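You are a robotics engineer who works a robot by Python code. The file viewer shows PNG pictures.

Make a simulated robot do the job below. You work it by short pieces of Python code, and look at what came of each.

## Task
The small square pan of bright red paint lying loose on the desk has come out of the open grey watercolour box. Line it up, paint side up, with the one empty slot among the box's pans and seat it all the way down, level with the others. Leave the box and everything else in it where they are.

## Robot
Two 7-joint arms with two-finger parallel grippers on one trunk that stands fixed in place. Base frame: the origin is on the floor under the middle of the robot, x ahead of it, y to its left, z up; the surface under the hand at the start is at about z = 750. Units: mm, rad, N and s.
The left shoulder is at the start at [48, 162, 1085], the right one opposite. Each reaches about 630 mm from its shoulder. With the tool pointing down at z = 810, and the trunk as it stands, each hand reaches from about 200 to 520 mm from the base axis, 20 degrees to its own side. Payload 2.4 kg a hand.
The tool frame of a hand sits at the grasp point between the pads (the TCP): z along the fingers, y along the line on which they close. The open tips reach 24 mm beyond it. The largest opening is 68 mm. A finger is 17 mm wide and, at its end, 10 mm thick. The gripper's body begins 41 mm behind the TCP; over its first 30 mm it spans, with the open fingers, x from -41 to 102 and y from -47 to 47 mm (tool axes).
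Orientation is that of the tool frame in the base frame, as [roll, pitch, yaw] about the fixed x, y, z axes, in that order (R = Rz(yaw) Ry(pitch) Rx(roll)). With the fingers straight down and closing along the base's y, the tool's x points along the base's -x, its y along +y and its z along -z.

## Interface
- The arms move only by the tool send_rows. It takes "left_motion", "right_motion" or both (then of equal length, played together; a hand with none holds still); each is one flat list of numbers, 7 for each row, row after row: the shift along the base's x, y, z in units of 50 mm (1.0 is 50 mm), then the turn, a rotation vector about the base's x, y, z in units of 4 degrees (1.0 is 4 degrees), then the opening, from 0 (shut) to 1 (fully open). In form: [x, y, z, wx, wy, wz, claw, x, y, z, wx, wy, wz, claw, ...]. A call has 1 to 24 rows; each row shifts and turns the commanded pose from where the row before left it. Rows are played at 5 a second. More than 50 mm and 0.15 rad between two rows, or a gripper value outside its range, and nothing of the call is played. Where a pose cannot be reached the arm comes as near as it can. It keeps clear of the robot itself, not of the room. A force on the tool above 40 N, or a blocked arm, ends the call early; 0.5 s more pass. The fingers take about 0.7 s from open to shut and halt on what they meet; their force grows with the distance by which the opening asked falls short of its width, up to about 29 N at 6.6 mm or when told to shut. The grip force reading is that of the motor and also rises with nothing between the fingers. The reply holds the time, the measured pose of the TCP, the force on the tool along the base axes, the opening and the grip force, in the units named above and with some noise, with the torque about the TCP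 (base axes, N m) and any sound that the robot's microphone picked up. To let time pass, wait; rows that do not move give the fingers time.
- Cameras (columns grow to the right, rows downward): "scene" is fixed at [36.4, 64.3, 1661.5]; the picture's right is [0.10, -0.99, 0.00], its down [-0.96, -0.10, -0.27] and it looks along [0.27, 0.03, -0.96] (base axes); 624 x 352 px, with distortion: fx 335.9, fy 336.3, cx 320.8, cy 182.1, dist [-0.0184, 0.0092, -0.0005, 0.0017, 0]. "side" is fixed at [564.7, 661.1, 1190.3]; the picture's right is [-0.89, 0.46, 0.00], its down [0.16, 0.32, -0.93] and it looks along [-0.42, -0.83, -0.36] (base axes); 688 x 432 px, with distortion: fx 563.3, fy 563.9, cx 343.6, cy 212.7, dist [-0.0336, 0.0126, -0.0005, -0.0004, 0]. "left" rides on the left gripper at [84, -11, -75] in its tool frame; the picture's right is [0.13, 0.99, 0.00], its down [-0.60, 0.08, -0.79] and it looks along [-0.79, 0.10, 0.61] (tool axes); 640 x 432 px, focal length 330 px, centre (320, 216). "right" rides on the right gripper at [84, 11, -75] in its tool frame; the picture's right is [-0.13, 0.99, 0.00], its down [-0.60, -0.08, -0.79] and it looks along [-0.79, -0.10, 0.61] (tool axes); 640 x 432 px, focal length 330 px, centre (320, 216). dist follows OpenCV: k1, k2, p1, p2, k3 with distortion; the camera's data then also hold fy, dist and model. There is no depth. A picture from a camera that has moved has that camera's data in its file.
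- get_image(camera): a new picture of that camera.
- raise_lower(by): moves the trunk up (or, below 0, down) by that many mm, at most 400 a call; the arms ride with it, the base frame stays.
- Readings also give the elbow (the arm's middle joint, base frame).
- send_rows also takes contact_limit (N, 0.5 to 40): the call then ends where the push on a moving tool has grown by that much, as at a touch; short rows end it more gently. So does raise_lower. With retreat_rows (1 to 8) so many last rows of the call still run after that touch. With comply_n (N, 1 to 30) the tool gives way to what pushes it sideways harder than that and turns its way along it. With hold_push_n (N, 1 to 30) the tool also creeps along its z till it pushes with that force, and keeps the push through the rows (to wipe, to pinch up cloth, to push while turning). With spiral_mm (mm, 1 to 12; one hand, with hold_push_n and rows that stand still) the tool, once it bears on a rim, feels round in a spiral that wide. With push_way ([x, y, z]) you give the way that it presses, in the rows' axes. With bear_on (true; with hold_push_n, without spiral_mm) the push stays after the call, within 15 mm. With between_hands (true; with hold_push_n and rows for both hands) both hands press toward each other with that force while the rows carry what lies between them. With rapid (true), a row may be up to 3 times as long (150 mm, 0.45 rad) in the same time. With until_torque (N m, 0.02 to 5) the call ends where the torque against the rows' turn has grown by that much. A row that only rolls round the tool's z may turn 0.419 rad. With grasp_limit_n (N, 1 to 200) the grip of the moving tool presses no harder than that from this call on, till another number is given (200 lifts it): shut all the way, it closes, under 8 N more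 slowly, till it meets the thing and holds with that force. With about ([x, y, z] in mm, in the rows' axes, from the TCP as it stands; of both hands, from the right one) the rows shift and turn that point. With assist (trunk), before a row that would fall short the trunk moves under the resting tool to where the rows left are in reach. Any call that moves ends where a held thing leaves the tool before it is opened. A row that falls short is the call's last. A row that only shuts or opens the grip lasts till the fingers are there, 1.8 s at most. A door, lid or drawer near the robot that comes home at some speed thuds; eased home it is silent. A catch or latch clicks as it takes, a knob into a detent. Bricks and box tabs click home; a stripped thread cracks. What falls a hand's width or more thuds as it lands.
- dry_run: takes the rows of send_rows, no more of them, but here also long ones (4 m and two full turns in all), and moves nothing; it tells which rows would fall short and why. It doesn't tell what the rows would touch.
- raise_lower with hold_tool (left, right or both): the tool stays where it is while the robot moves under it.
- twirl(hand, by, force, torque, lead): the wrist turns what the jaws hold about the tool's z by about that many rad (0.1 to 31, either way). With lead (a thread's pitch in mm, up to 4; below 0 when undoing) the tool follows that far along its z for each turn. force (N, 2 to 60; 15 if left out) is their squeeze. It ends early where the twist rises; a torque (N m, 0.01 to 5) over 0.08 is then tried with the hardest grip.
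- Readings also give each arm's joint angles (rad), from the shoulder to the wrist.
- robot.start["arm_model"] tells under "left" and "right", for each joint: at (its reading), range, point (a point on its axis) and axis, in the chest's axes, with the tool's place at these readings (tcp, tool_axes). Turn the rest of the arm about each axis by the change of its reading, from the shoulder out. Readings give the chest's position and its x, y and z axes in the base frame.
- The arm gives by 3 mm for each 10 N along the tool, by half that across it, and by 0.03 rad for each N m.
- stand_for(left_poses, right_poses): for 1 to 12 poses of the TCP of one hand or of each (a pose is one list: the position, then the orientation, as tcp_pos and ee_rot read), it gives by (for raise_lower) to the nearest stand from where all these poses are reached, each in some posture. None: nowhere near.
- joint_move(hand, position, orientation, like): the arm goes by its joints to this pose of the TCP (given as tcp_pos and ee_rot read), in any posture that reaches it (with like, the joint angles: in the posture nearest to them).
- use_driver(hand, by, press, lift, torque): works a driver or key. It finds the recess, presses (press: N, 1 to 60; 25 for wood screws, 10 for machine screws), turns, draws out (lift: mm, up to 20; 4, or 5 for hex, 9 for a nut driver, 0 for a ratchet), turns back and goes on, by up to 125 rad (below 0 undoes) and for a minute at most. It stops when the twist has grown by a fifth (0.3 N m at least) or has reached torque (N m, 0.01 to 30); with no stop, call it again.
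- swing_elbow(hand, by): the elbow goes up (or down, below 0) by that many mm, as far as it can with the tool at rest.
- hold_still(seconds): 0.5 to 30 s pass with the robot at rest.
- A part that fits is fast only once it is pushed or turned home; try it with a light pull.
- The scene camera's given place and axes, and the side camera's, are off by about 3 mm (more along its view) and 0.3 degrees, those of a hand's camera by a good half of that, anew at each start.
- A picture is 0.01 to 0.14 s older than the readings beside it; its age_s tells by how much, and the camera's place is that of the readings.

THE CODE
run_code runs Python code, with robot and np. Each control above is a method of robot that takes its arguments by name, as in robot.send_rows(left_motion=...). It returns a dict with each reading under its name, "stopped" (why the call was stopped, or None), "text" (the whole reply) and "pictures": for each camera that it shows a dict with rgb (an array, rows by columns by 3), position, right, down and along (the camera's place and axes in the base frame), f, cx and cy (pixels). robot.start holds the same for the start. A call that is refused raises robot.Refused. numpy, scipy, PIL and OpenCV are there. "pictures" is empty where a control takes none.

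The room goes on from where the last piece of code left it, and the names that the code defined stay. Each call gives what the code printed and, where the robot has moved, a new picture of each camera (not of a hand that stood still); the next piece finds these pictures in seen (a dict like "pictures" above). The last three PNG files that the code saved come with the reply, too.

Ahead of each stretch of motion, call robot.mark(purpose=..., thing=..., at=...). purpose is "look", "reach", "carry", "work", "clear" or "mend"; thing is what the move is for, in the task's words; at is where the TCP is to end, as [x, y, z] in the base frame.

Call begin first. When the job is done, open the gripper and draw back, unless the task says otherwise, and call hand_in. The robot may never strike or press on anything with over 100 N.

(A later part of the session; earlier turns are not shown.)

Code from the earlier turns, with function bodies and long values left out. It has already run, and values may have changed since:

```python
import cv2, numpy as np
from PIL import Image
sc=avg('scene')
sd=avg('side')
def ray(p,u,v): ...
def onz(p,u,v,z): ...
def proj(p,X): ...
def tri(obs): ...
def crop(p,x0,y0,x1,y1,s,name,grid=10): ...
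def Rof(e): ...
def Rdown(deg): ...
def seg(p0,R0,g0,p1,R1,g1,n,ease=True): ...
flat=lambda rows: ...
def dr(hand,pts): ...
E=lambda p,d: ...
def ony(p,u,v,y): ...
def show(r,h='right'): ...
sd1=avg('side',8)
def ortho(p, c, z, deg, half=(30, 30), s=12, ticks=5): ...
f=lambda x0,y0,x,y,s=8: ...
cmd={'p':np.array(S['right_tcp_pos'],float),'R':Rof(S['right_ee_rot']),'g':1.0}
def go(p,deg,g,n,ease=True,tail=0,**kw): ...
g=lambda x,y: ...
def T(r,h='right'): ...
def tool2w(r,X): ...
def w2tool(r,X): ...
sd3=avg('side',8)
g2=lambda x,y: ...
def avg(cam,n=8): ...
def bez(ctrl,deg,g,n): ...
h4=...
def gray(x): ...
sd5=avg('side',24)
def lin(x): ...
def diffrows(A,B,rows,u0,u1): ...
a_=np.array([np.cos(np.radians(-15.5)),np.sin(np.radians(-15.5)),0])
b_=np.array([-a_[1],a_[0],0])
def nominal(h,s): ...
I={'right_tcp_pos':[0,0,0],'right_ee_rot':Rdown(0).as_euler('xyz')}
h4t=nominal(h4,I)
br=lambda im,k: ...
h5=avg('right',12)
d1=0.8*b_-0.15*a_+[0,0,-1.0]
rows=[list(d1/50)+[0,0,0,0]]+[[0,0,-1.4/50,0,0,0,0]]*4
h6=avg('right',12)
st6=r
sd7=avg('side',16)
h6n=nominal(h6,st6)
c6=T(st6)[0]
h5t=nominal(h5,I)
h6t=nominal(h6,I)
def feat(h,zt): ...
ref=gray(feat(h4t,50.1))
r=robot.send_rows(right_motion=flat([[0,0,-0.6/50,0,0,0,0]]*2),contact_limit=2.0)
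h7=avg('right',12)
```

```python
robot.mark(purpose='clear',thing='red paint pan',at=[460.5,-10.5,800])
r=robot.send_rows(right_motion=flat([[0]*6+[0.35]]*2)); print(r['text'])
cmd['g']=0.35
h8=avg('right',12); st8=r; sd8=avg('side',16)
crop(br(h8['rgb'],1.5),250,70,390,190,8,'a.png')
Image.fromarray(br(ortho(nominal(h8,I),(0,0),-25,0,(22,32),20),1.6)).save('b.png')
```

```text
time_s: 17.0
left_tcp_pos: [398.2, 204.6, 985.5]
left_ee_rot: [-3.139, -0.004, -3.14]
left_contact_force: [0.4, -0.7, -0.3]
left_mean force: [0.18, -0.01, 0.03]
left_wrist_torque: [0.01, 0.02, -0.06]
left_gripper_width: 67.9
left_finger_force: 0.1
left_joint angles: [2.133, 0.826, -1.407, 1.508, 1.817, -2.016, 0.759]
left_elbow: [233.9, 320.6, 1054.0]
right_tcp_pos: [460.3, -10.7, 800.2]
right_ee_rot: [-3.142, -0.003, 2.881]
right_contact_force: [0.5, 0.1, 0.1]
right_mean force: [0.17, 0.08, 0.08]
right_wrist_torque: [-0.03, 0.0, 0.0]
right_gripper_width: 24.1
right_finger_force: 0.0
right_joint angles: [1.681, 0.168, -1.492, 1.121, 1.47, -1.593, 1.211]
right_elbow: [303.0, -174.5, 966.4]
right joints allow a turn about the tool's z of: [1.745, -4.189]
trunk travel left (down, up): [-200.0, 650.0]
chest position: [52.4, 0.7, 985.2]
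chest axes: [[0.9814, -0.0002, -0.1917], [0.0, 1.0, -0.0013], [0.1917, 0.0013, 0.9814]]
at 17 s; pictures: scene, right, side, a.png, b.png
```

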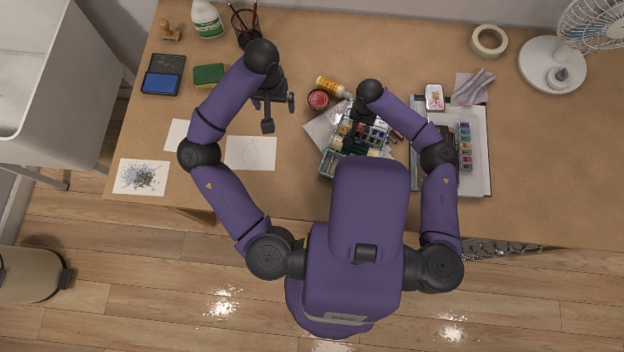

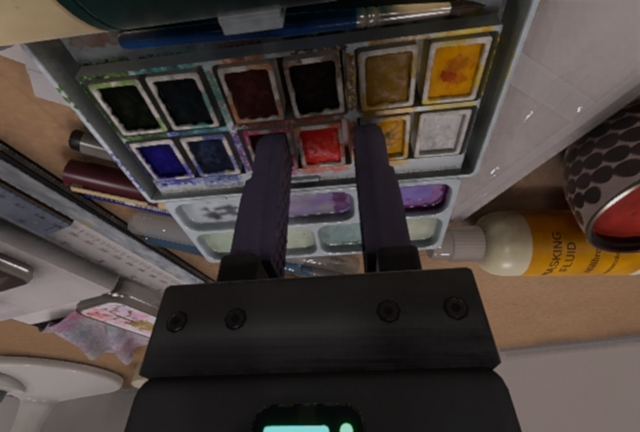

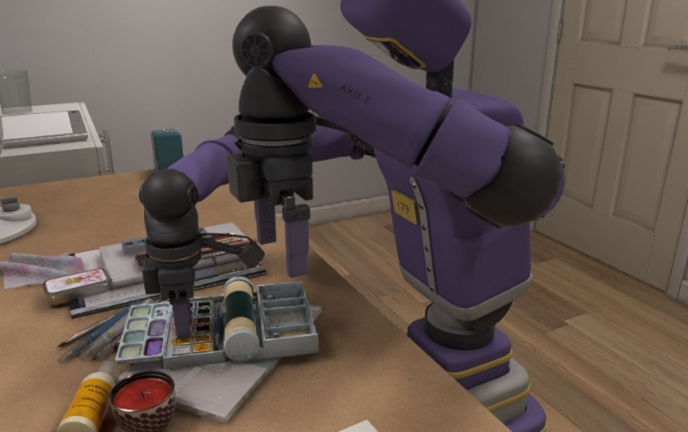

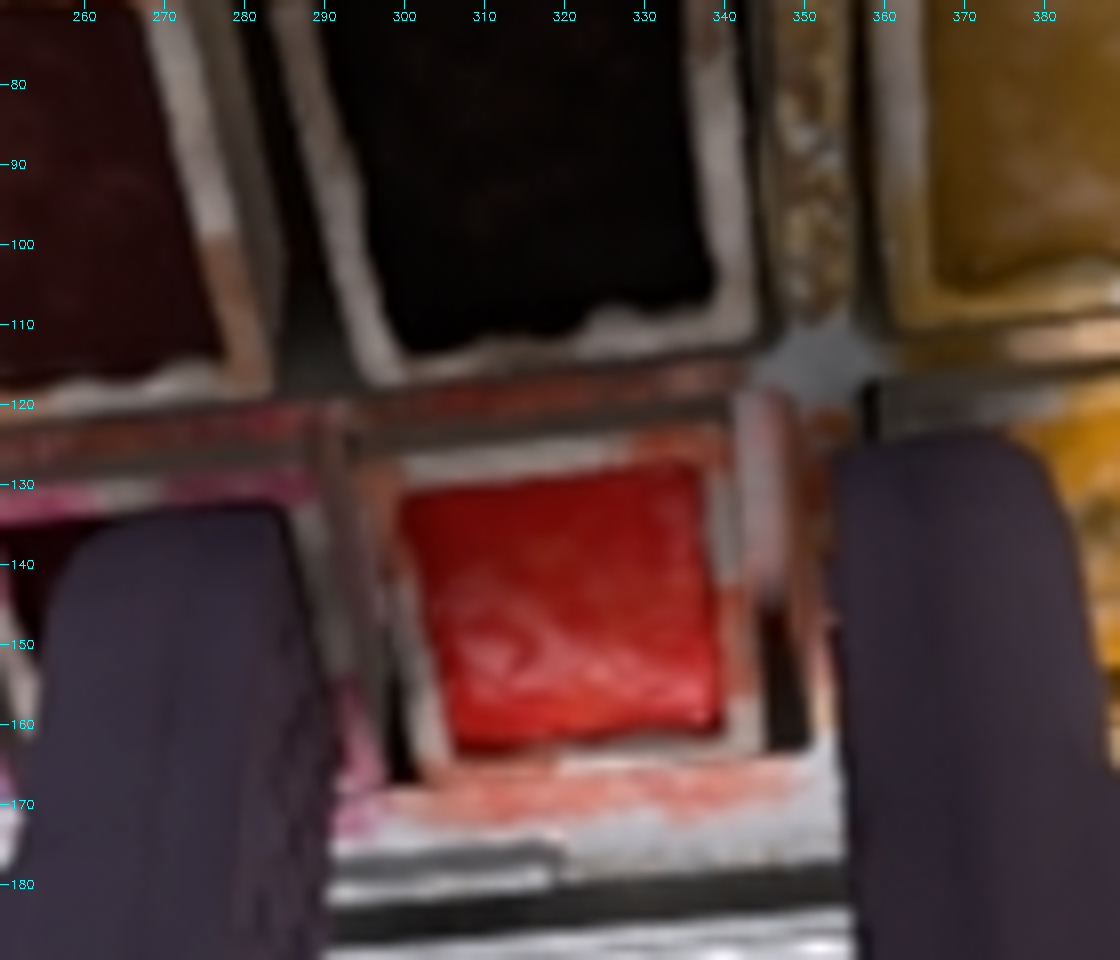

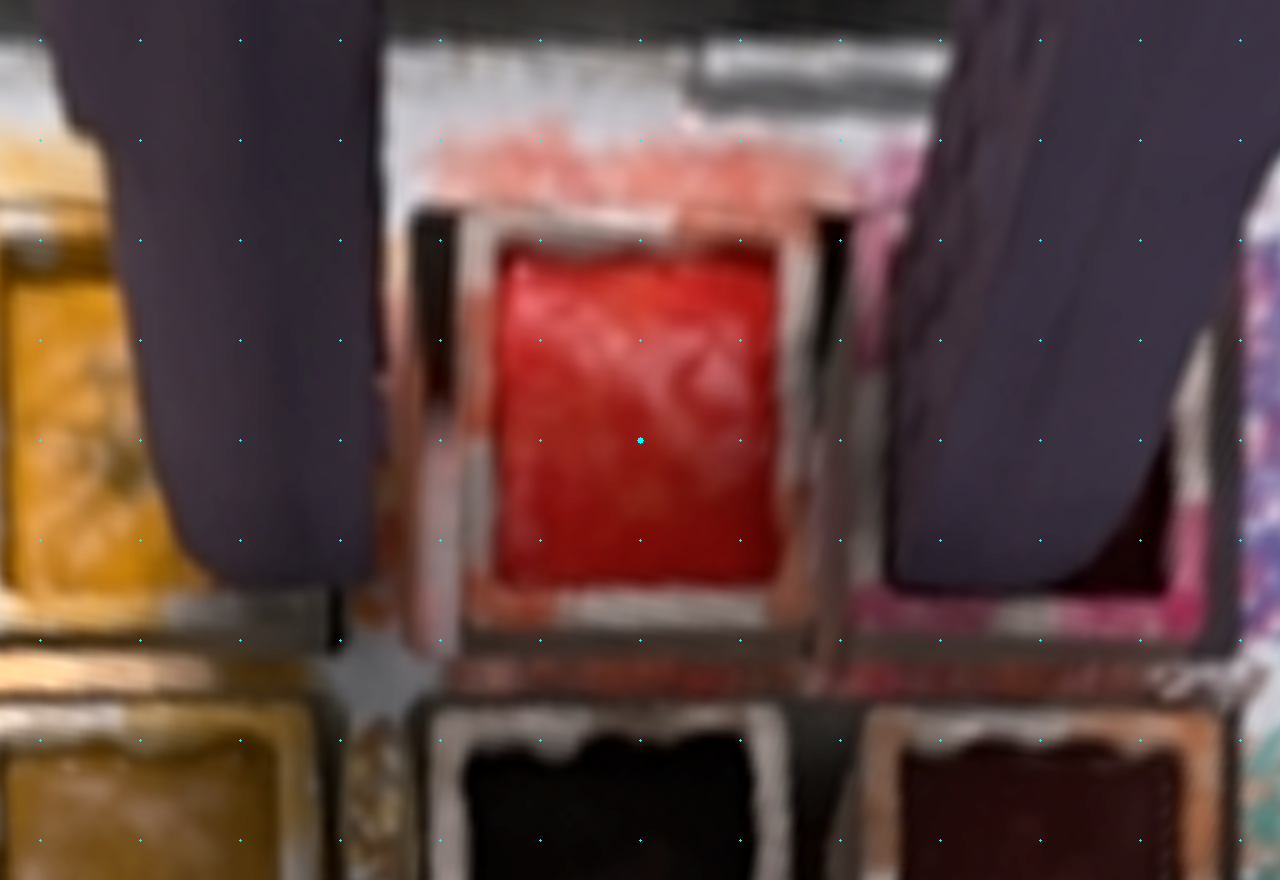

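```python
tgt=cmd['p']+[-12,-18,100]
rows,P,R1=bez([list(cmd['p']+[0,0,60]),list(tgt)],-15.0,0.35,8)
for i,row in enumerate(rows): row[6]=[0.35,0.35,0.5,0.7,0.9,1,1,1][i]
robot.mark(purpose='clear',thing='red paint pan',at=[448,-29,900])
r=robot.send_rows(right_motion=flat(rows)); show(r); cmd.update(p=tgt,g=1)
st9=r; h9=avg('right',16); l9=avg('left',16); sd9=avg('side',24); sc9=avg('scene',8)
zc=775.8
Image.fromarray(np.vstack([br(ortho(h9,(461,-10.5),zc,-15.5,(16,55),11,0),1.3),br(ortho(l9,(461,-10.5),zc,-15.5,(16,55),11,0),1.3),br(ortho(sd9,(462,-5),778,-15.5,(16,55),11,0),1.3)])).save('a.png')
Image.fromarray(np.hstack([cv2.resize(x['rgb'][295:365,160:225],None,fx=10,fy=10,interpolation=cv2.INTER_CUBIC) for x in(sd1,sd9)])).save('b.png')
d=np.abs(sd9['rgb'].astype(int)-sd1['rgb'].astype(int)).max(2)
Image.fromarray(cv2.resize(np.clip(d[220:432,0:430]*4,0,255).astype(np.uint8),None,fx=3,fy=3,interpolation=cv2.INTER_NEAREST)).save('c.png')
```

```text
stopped None
time_s 19.1
right_tcp_pos [447.1, -28.1, 899.2]
right_ee_rot [-3.139, 0.0, 2.877]
right_contact_force [-0.1, -0.3, 0.9]
right_wrist_torque [-0.01, 0.0, -0.05]
right_gripper_width 67.9
right_finger_force 0.1
right_joint angles [1.895, 0.244, -1.412, 1.22, 1.625, -1.794, 1.255]
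right_elbow [302.4, -197.5, 1018.4]
chest position [53.5, 0.5, 984.0]
at 19 s; pictures: scene, right, side, a.png, b.png, c.png
```

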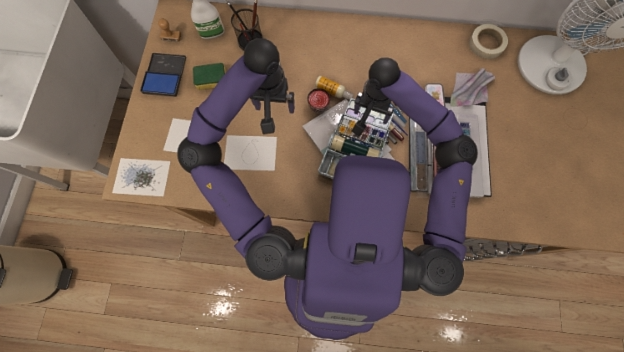

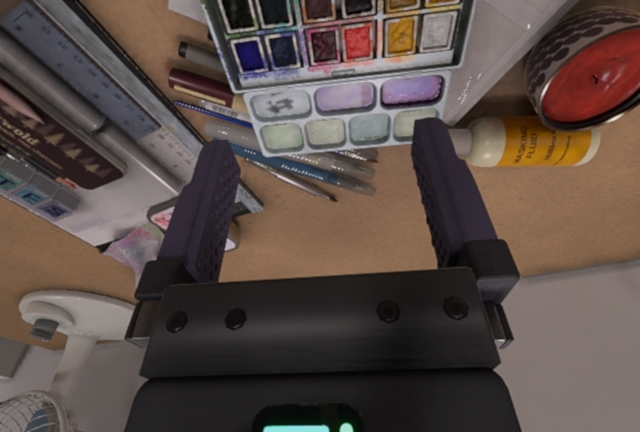

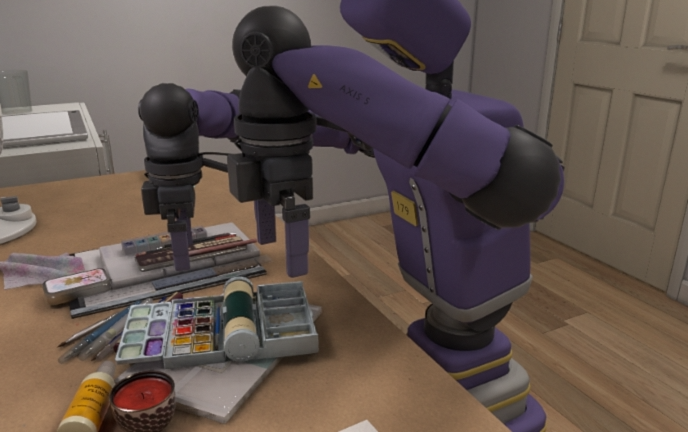

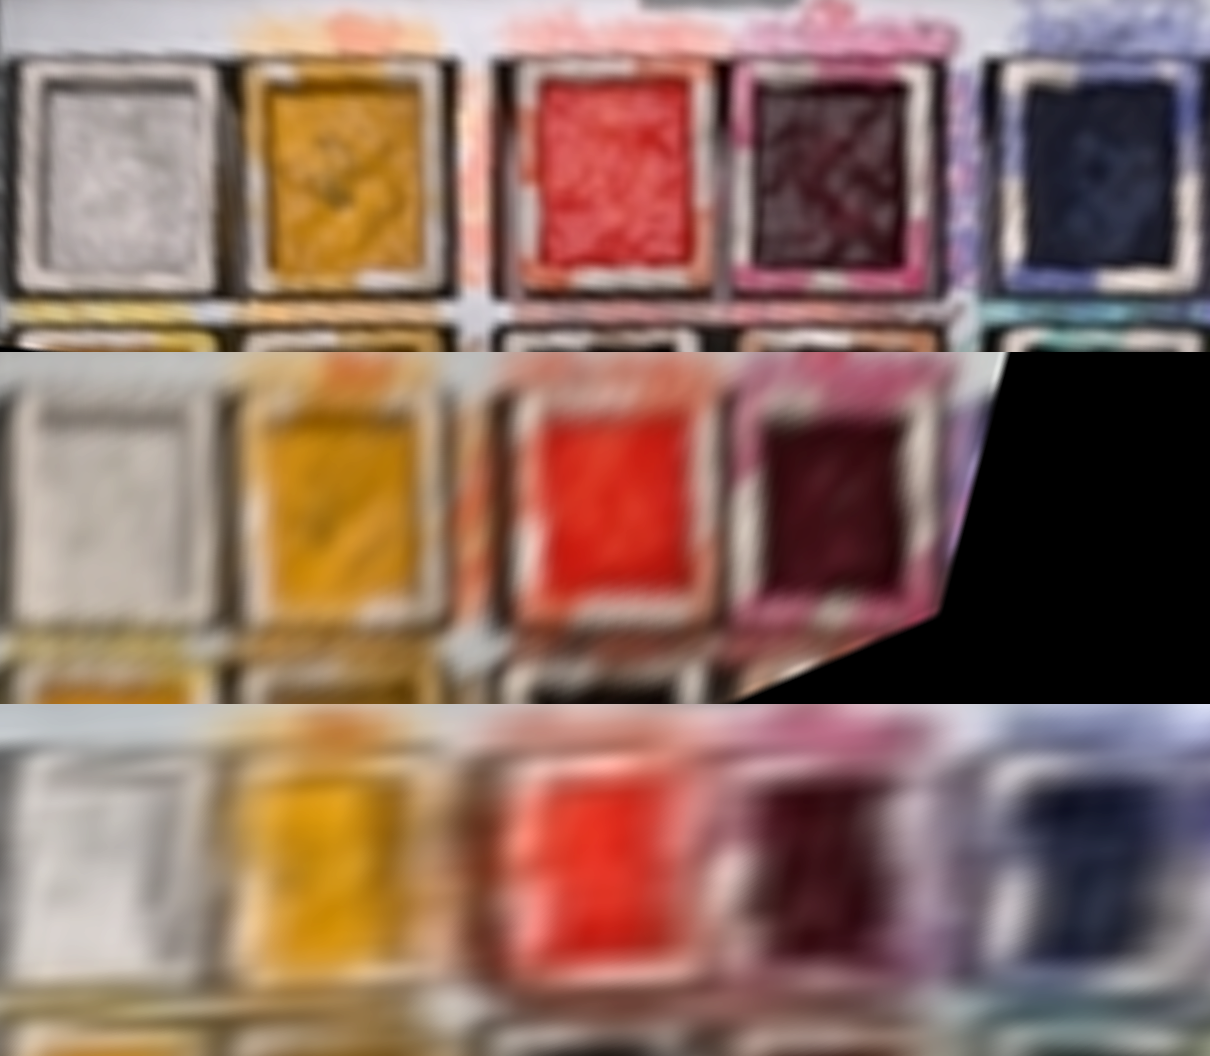

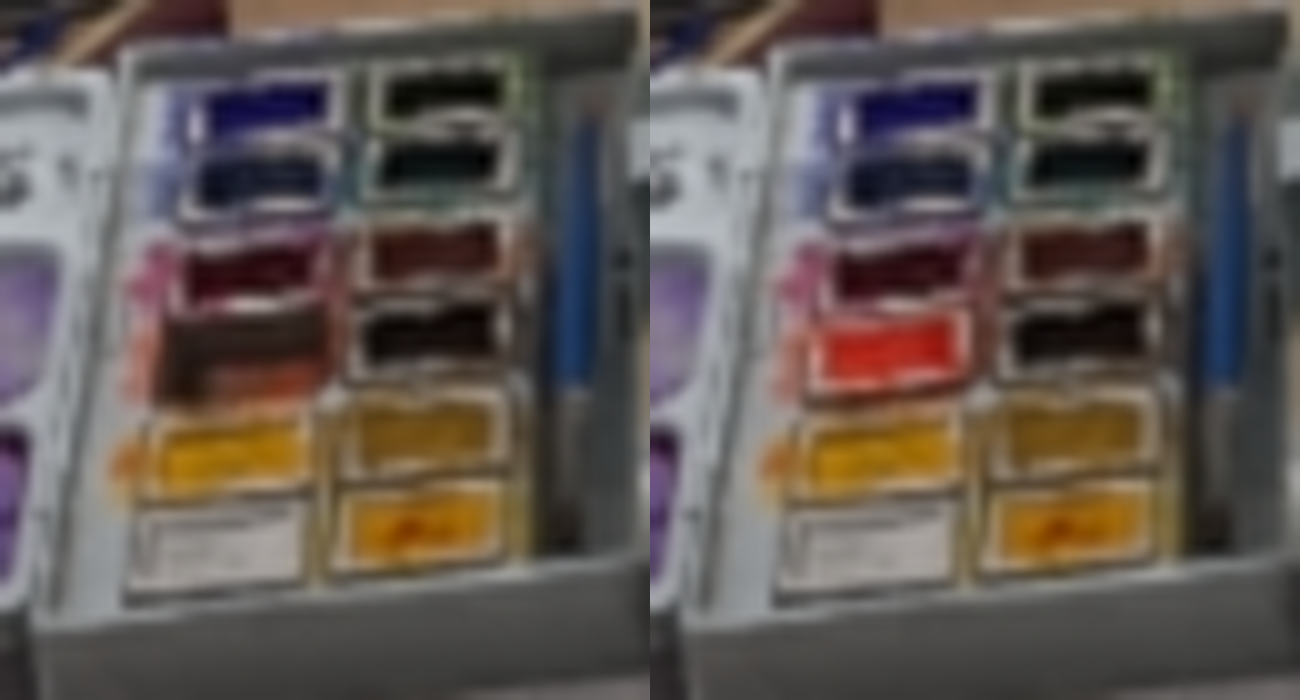

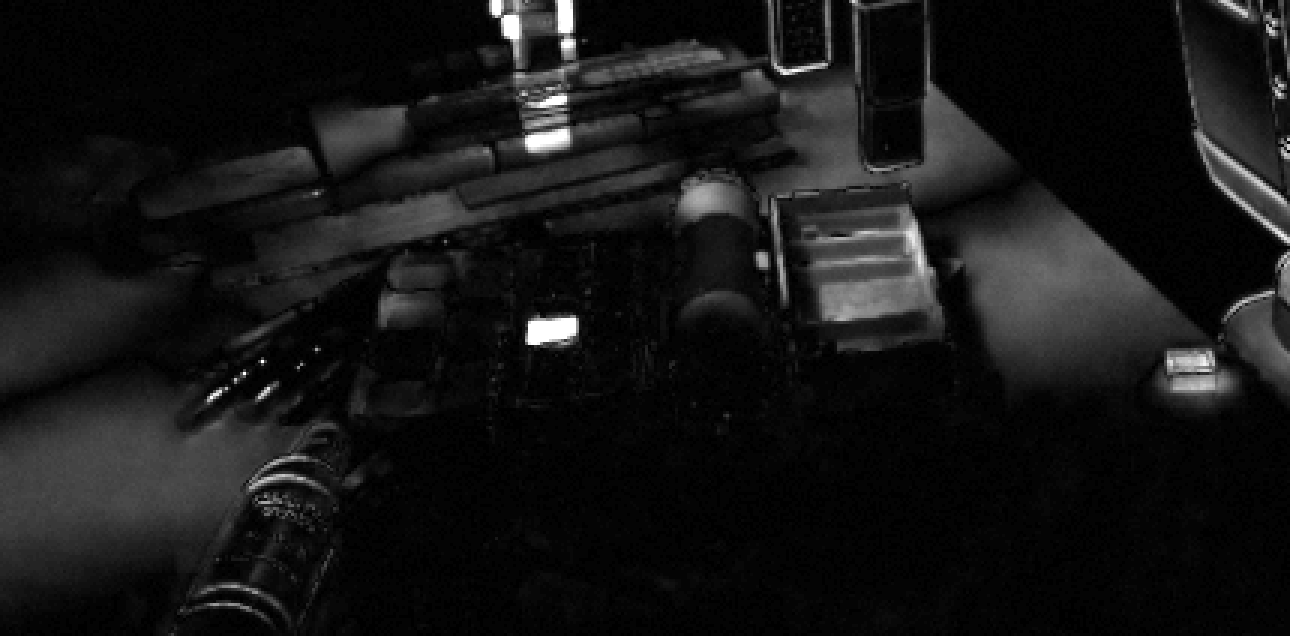

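```python
def sh(A,B,x0,y0,x1,y1):
    a=gray(A['rgb'])[y0:y1,x0:x1];b=gray(B['rgb'])[y0:y1,x0:x1]
    W=np.eye(2,3,dtype=np.float32);cc,W=cv2.findTransformECC(a,b,W,cv2.MOTION_TRANSLATION,(3,100,1e-5),None,1);return W[:,2].round(2)
for nm,B in(('after trunk',sd1),('at pan',sd3),('above slot',sd5),('released',sd8),('end',sd9)):
    print(nm,'bottle',sh(sd,B,62,372,112,430),'box',sh(sd,B,120,340,320,372))
print('scene bottle',sh(sc,sc9,312,72,345,98))
Image.fromarray(np.hstack([cv2.resize(x['rgb'][300:432,40:200],None,fx=4,fy=4,interpolation=cv2.INTER_CUBIC) for x in(sd,sd9)])).save('a.png')
```

```text
after trunk bottle [ 0.13 -0.01] box [0.04 0.01]
at pan bottle [ 0.14 -0.03] box [0.02 0.02]
above slot bottle [0.3  0.07] box [0.02 0.04]
released bottle [-0.08 -0.06] box [-0.03  0.1 ]
end bottle [-0.11 -0.05] box [-0.01  0.  ]
scene bottle [-0.17 -0.1 ]
at 19 s; pictures: a.png
```

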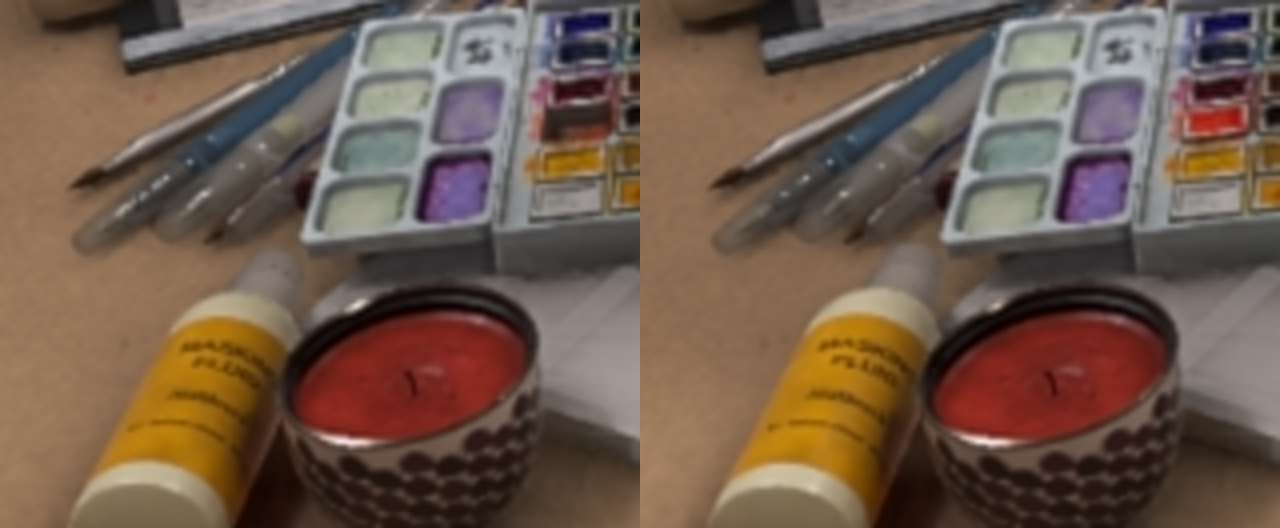

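Request:
hand_in()

```text
Handed in.
```

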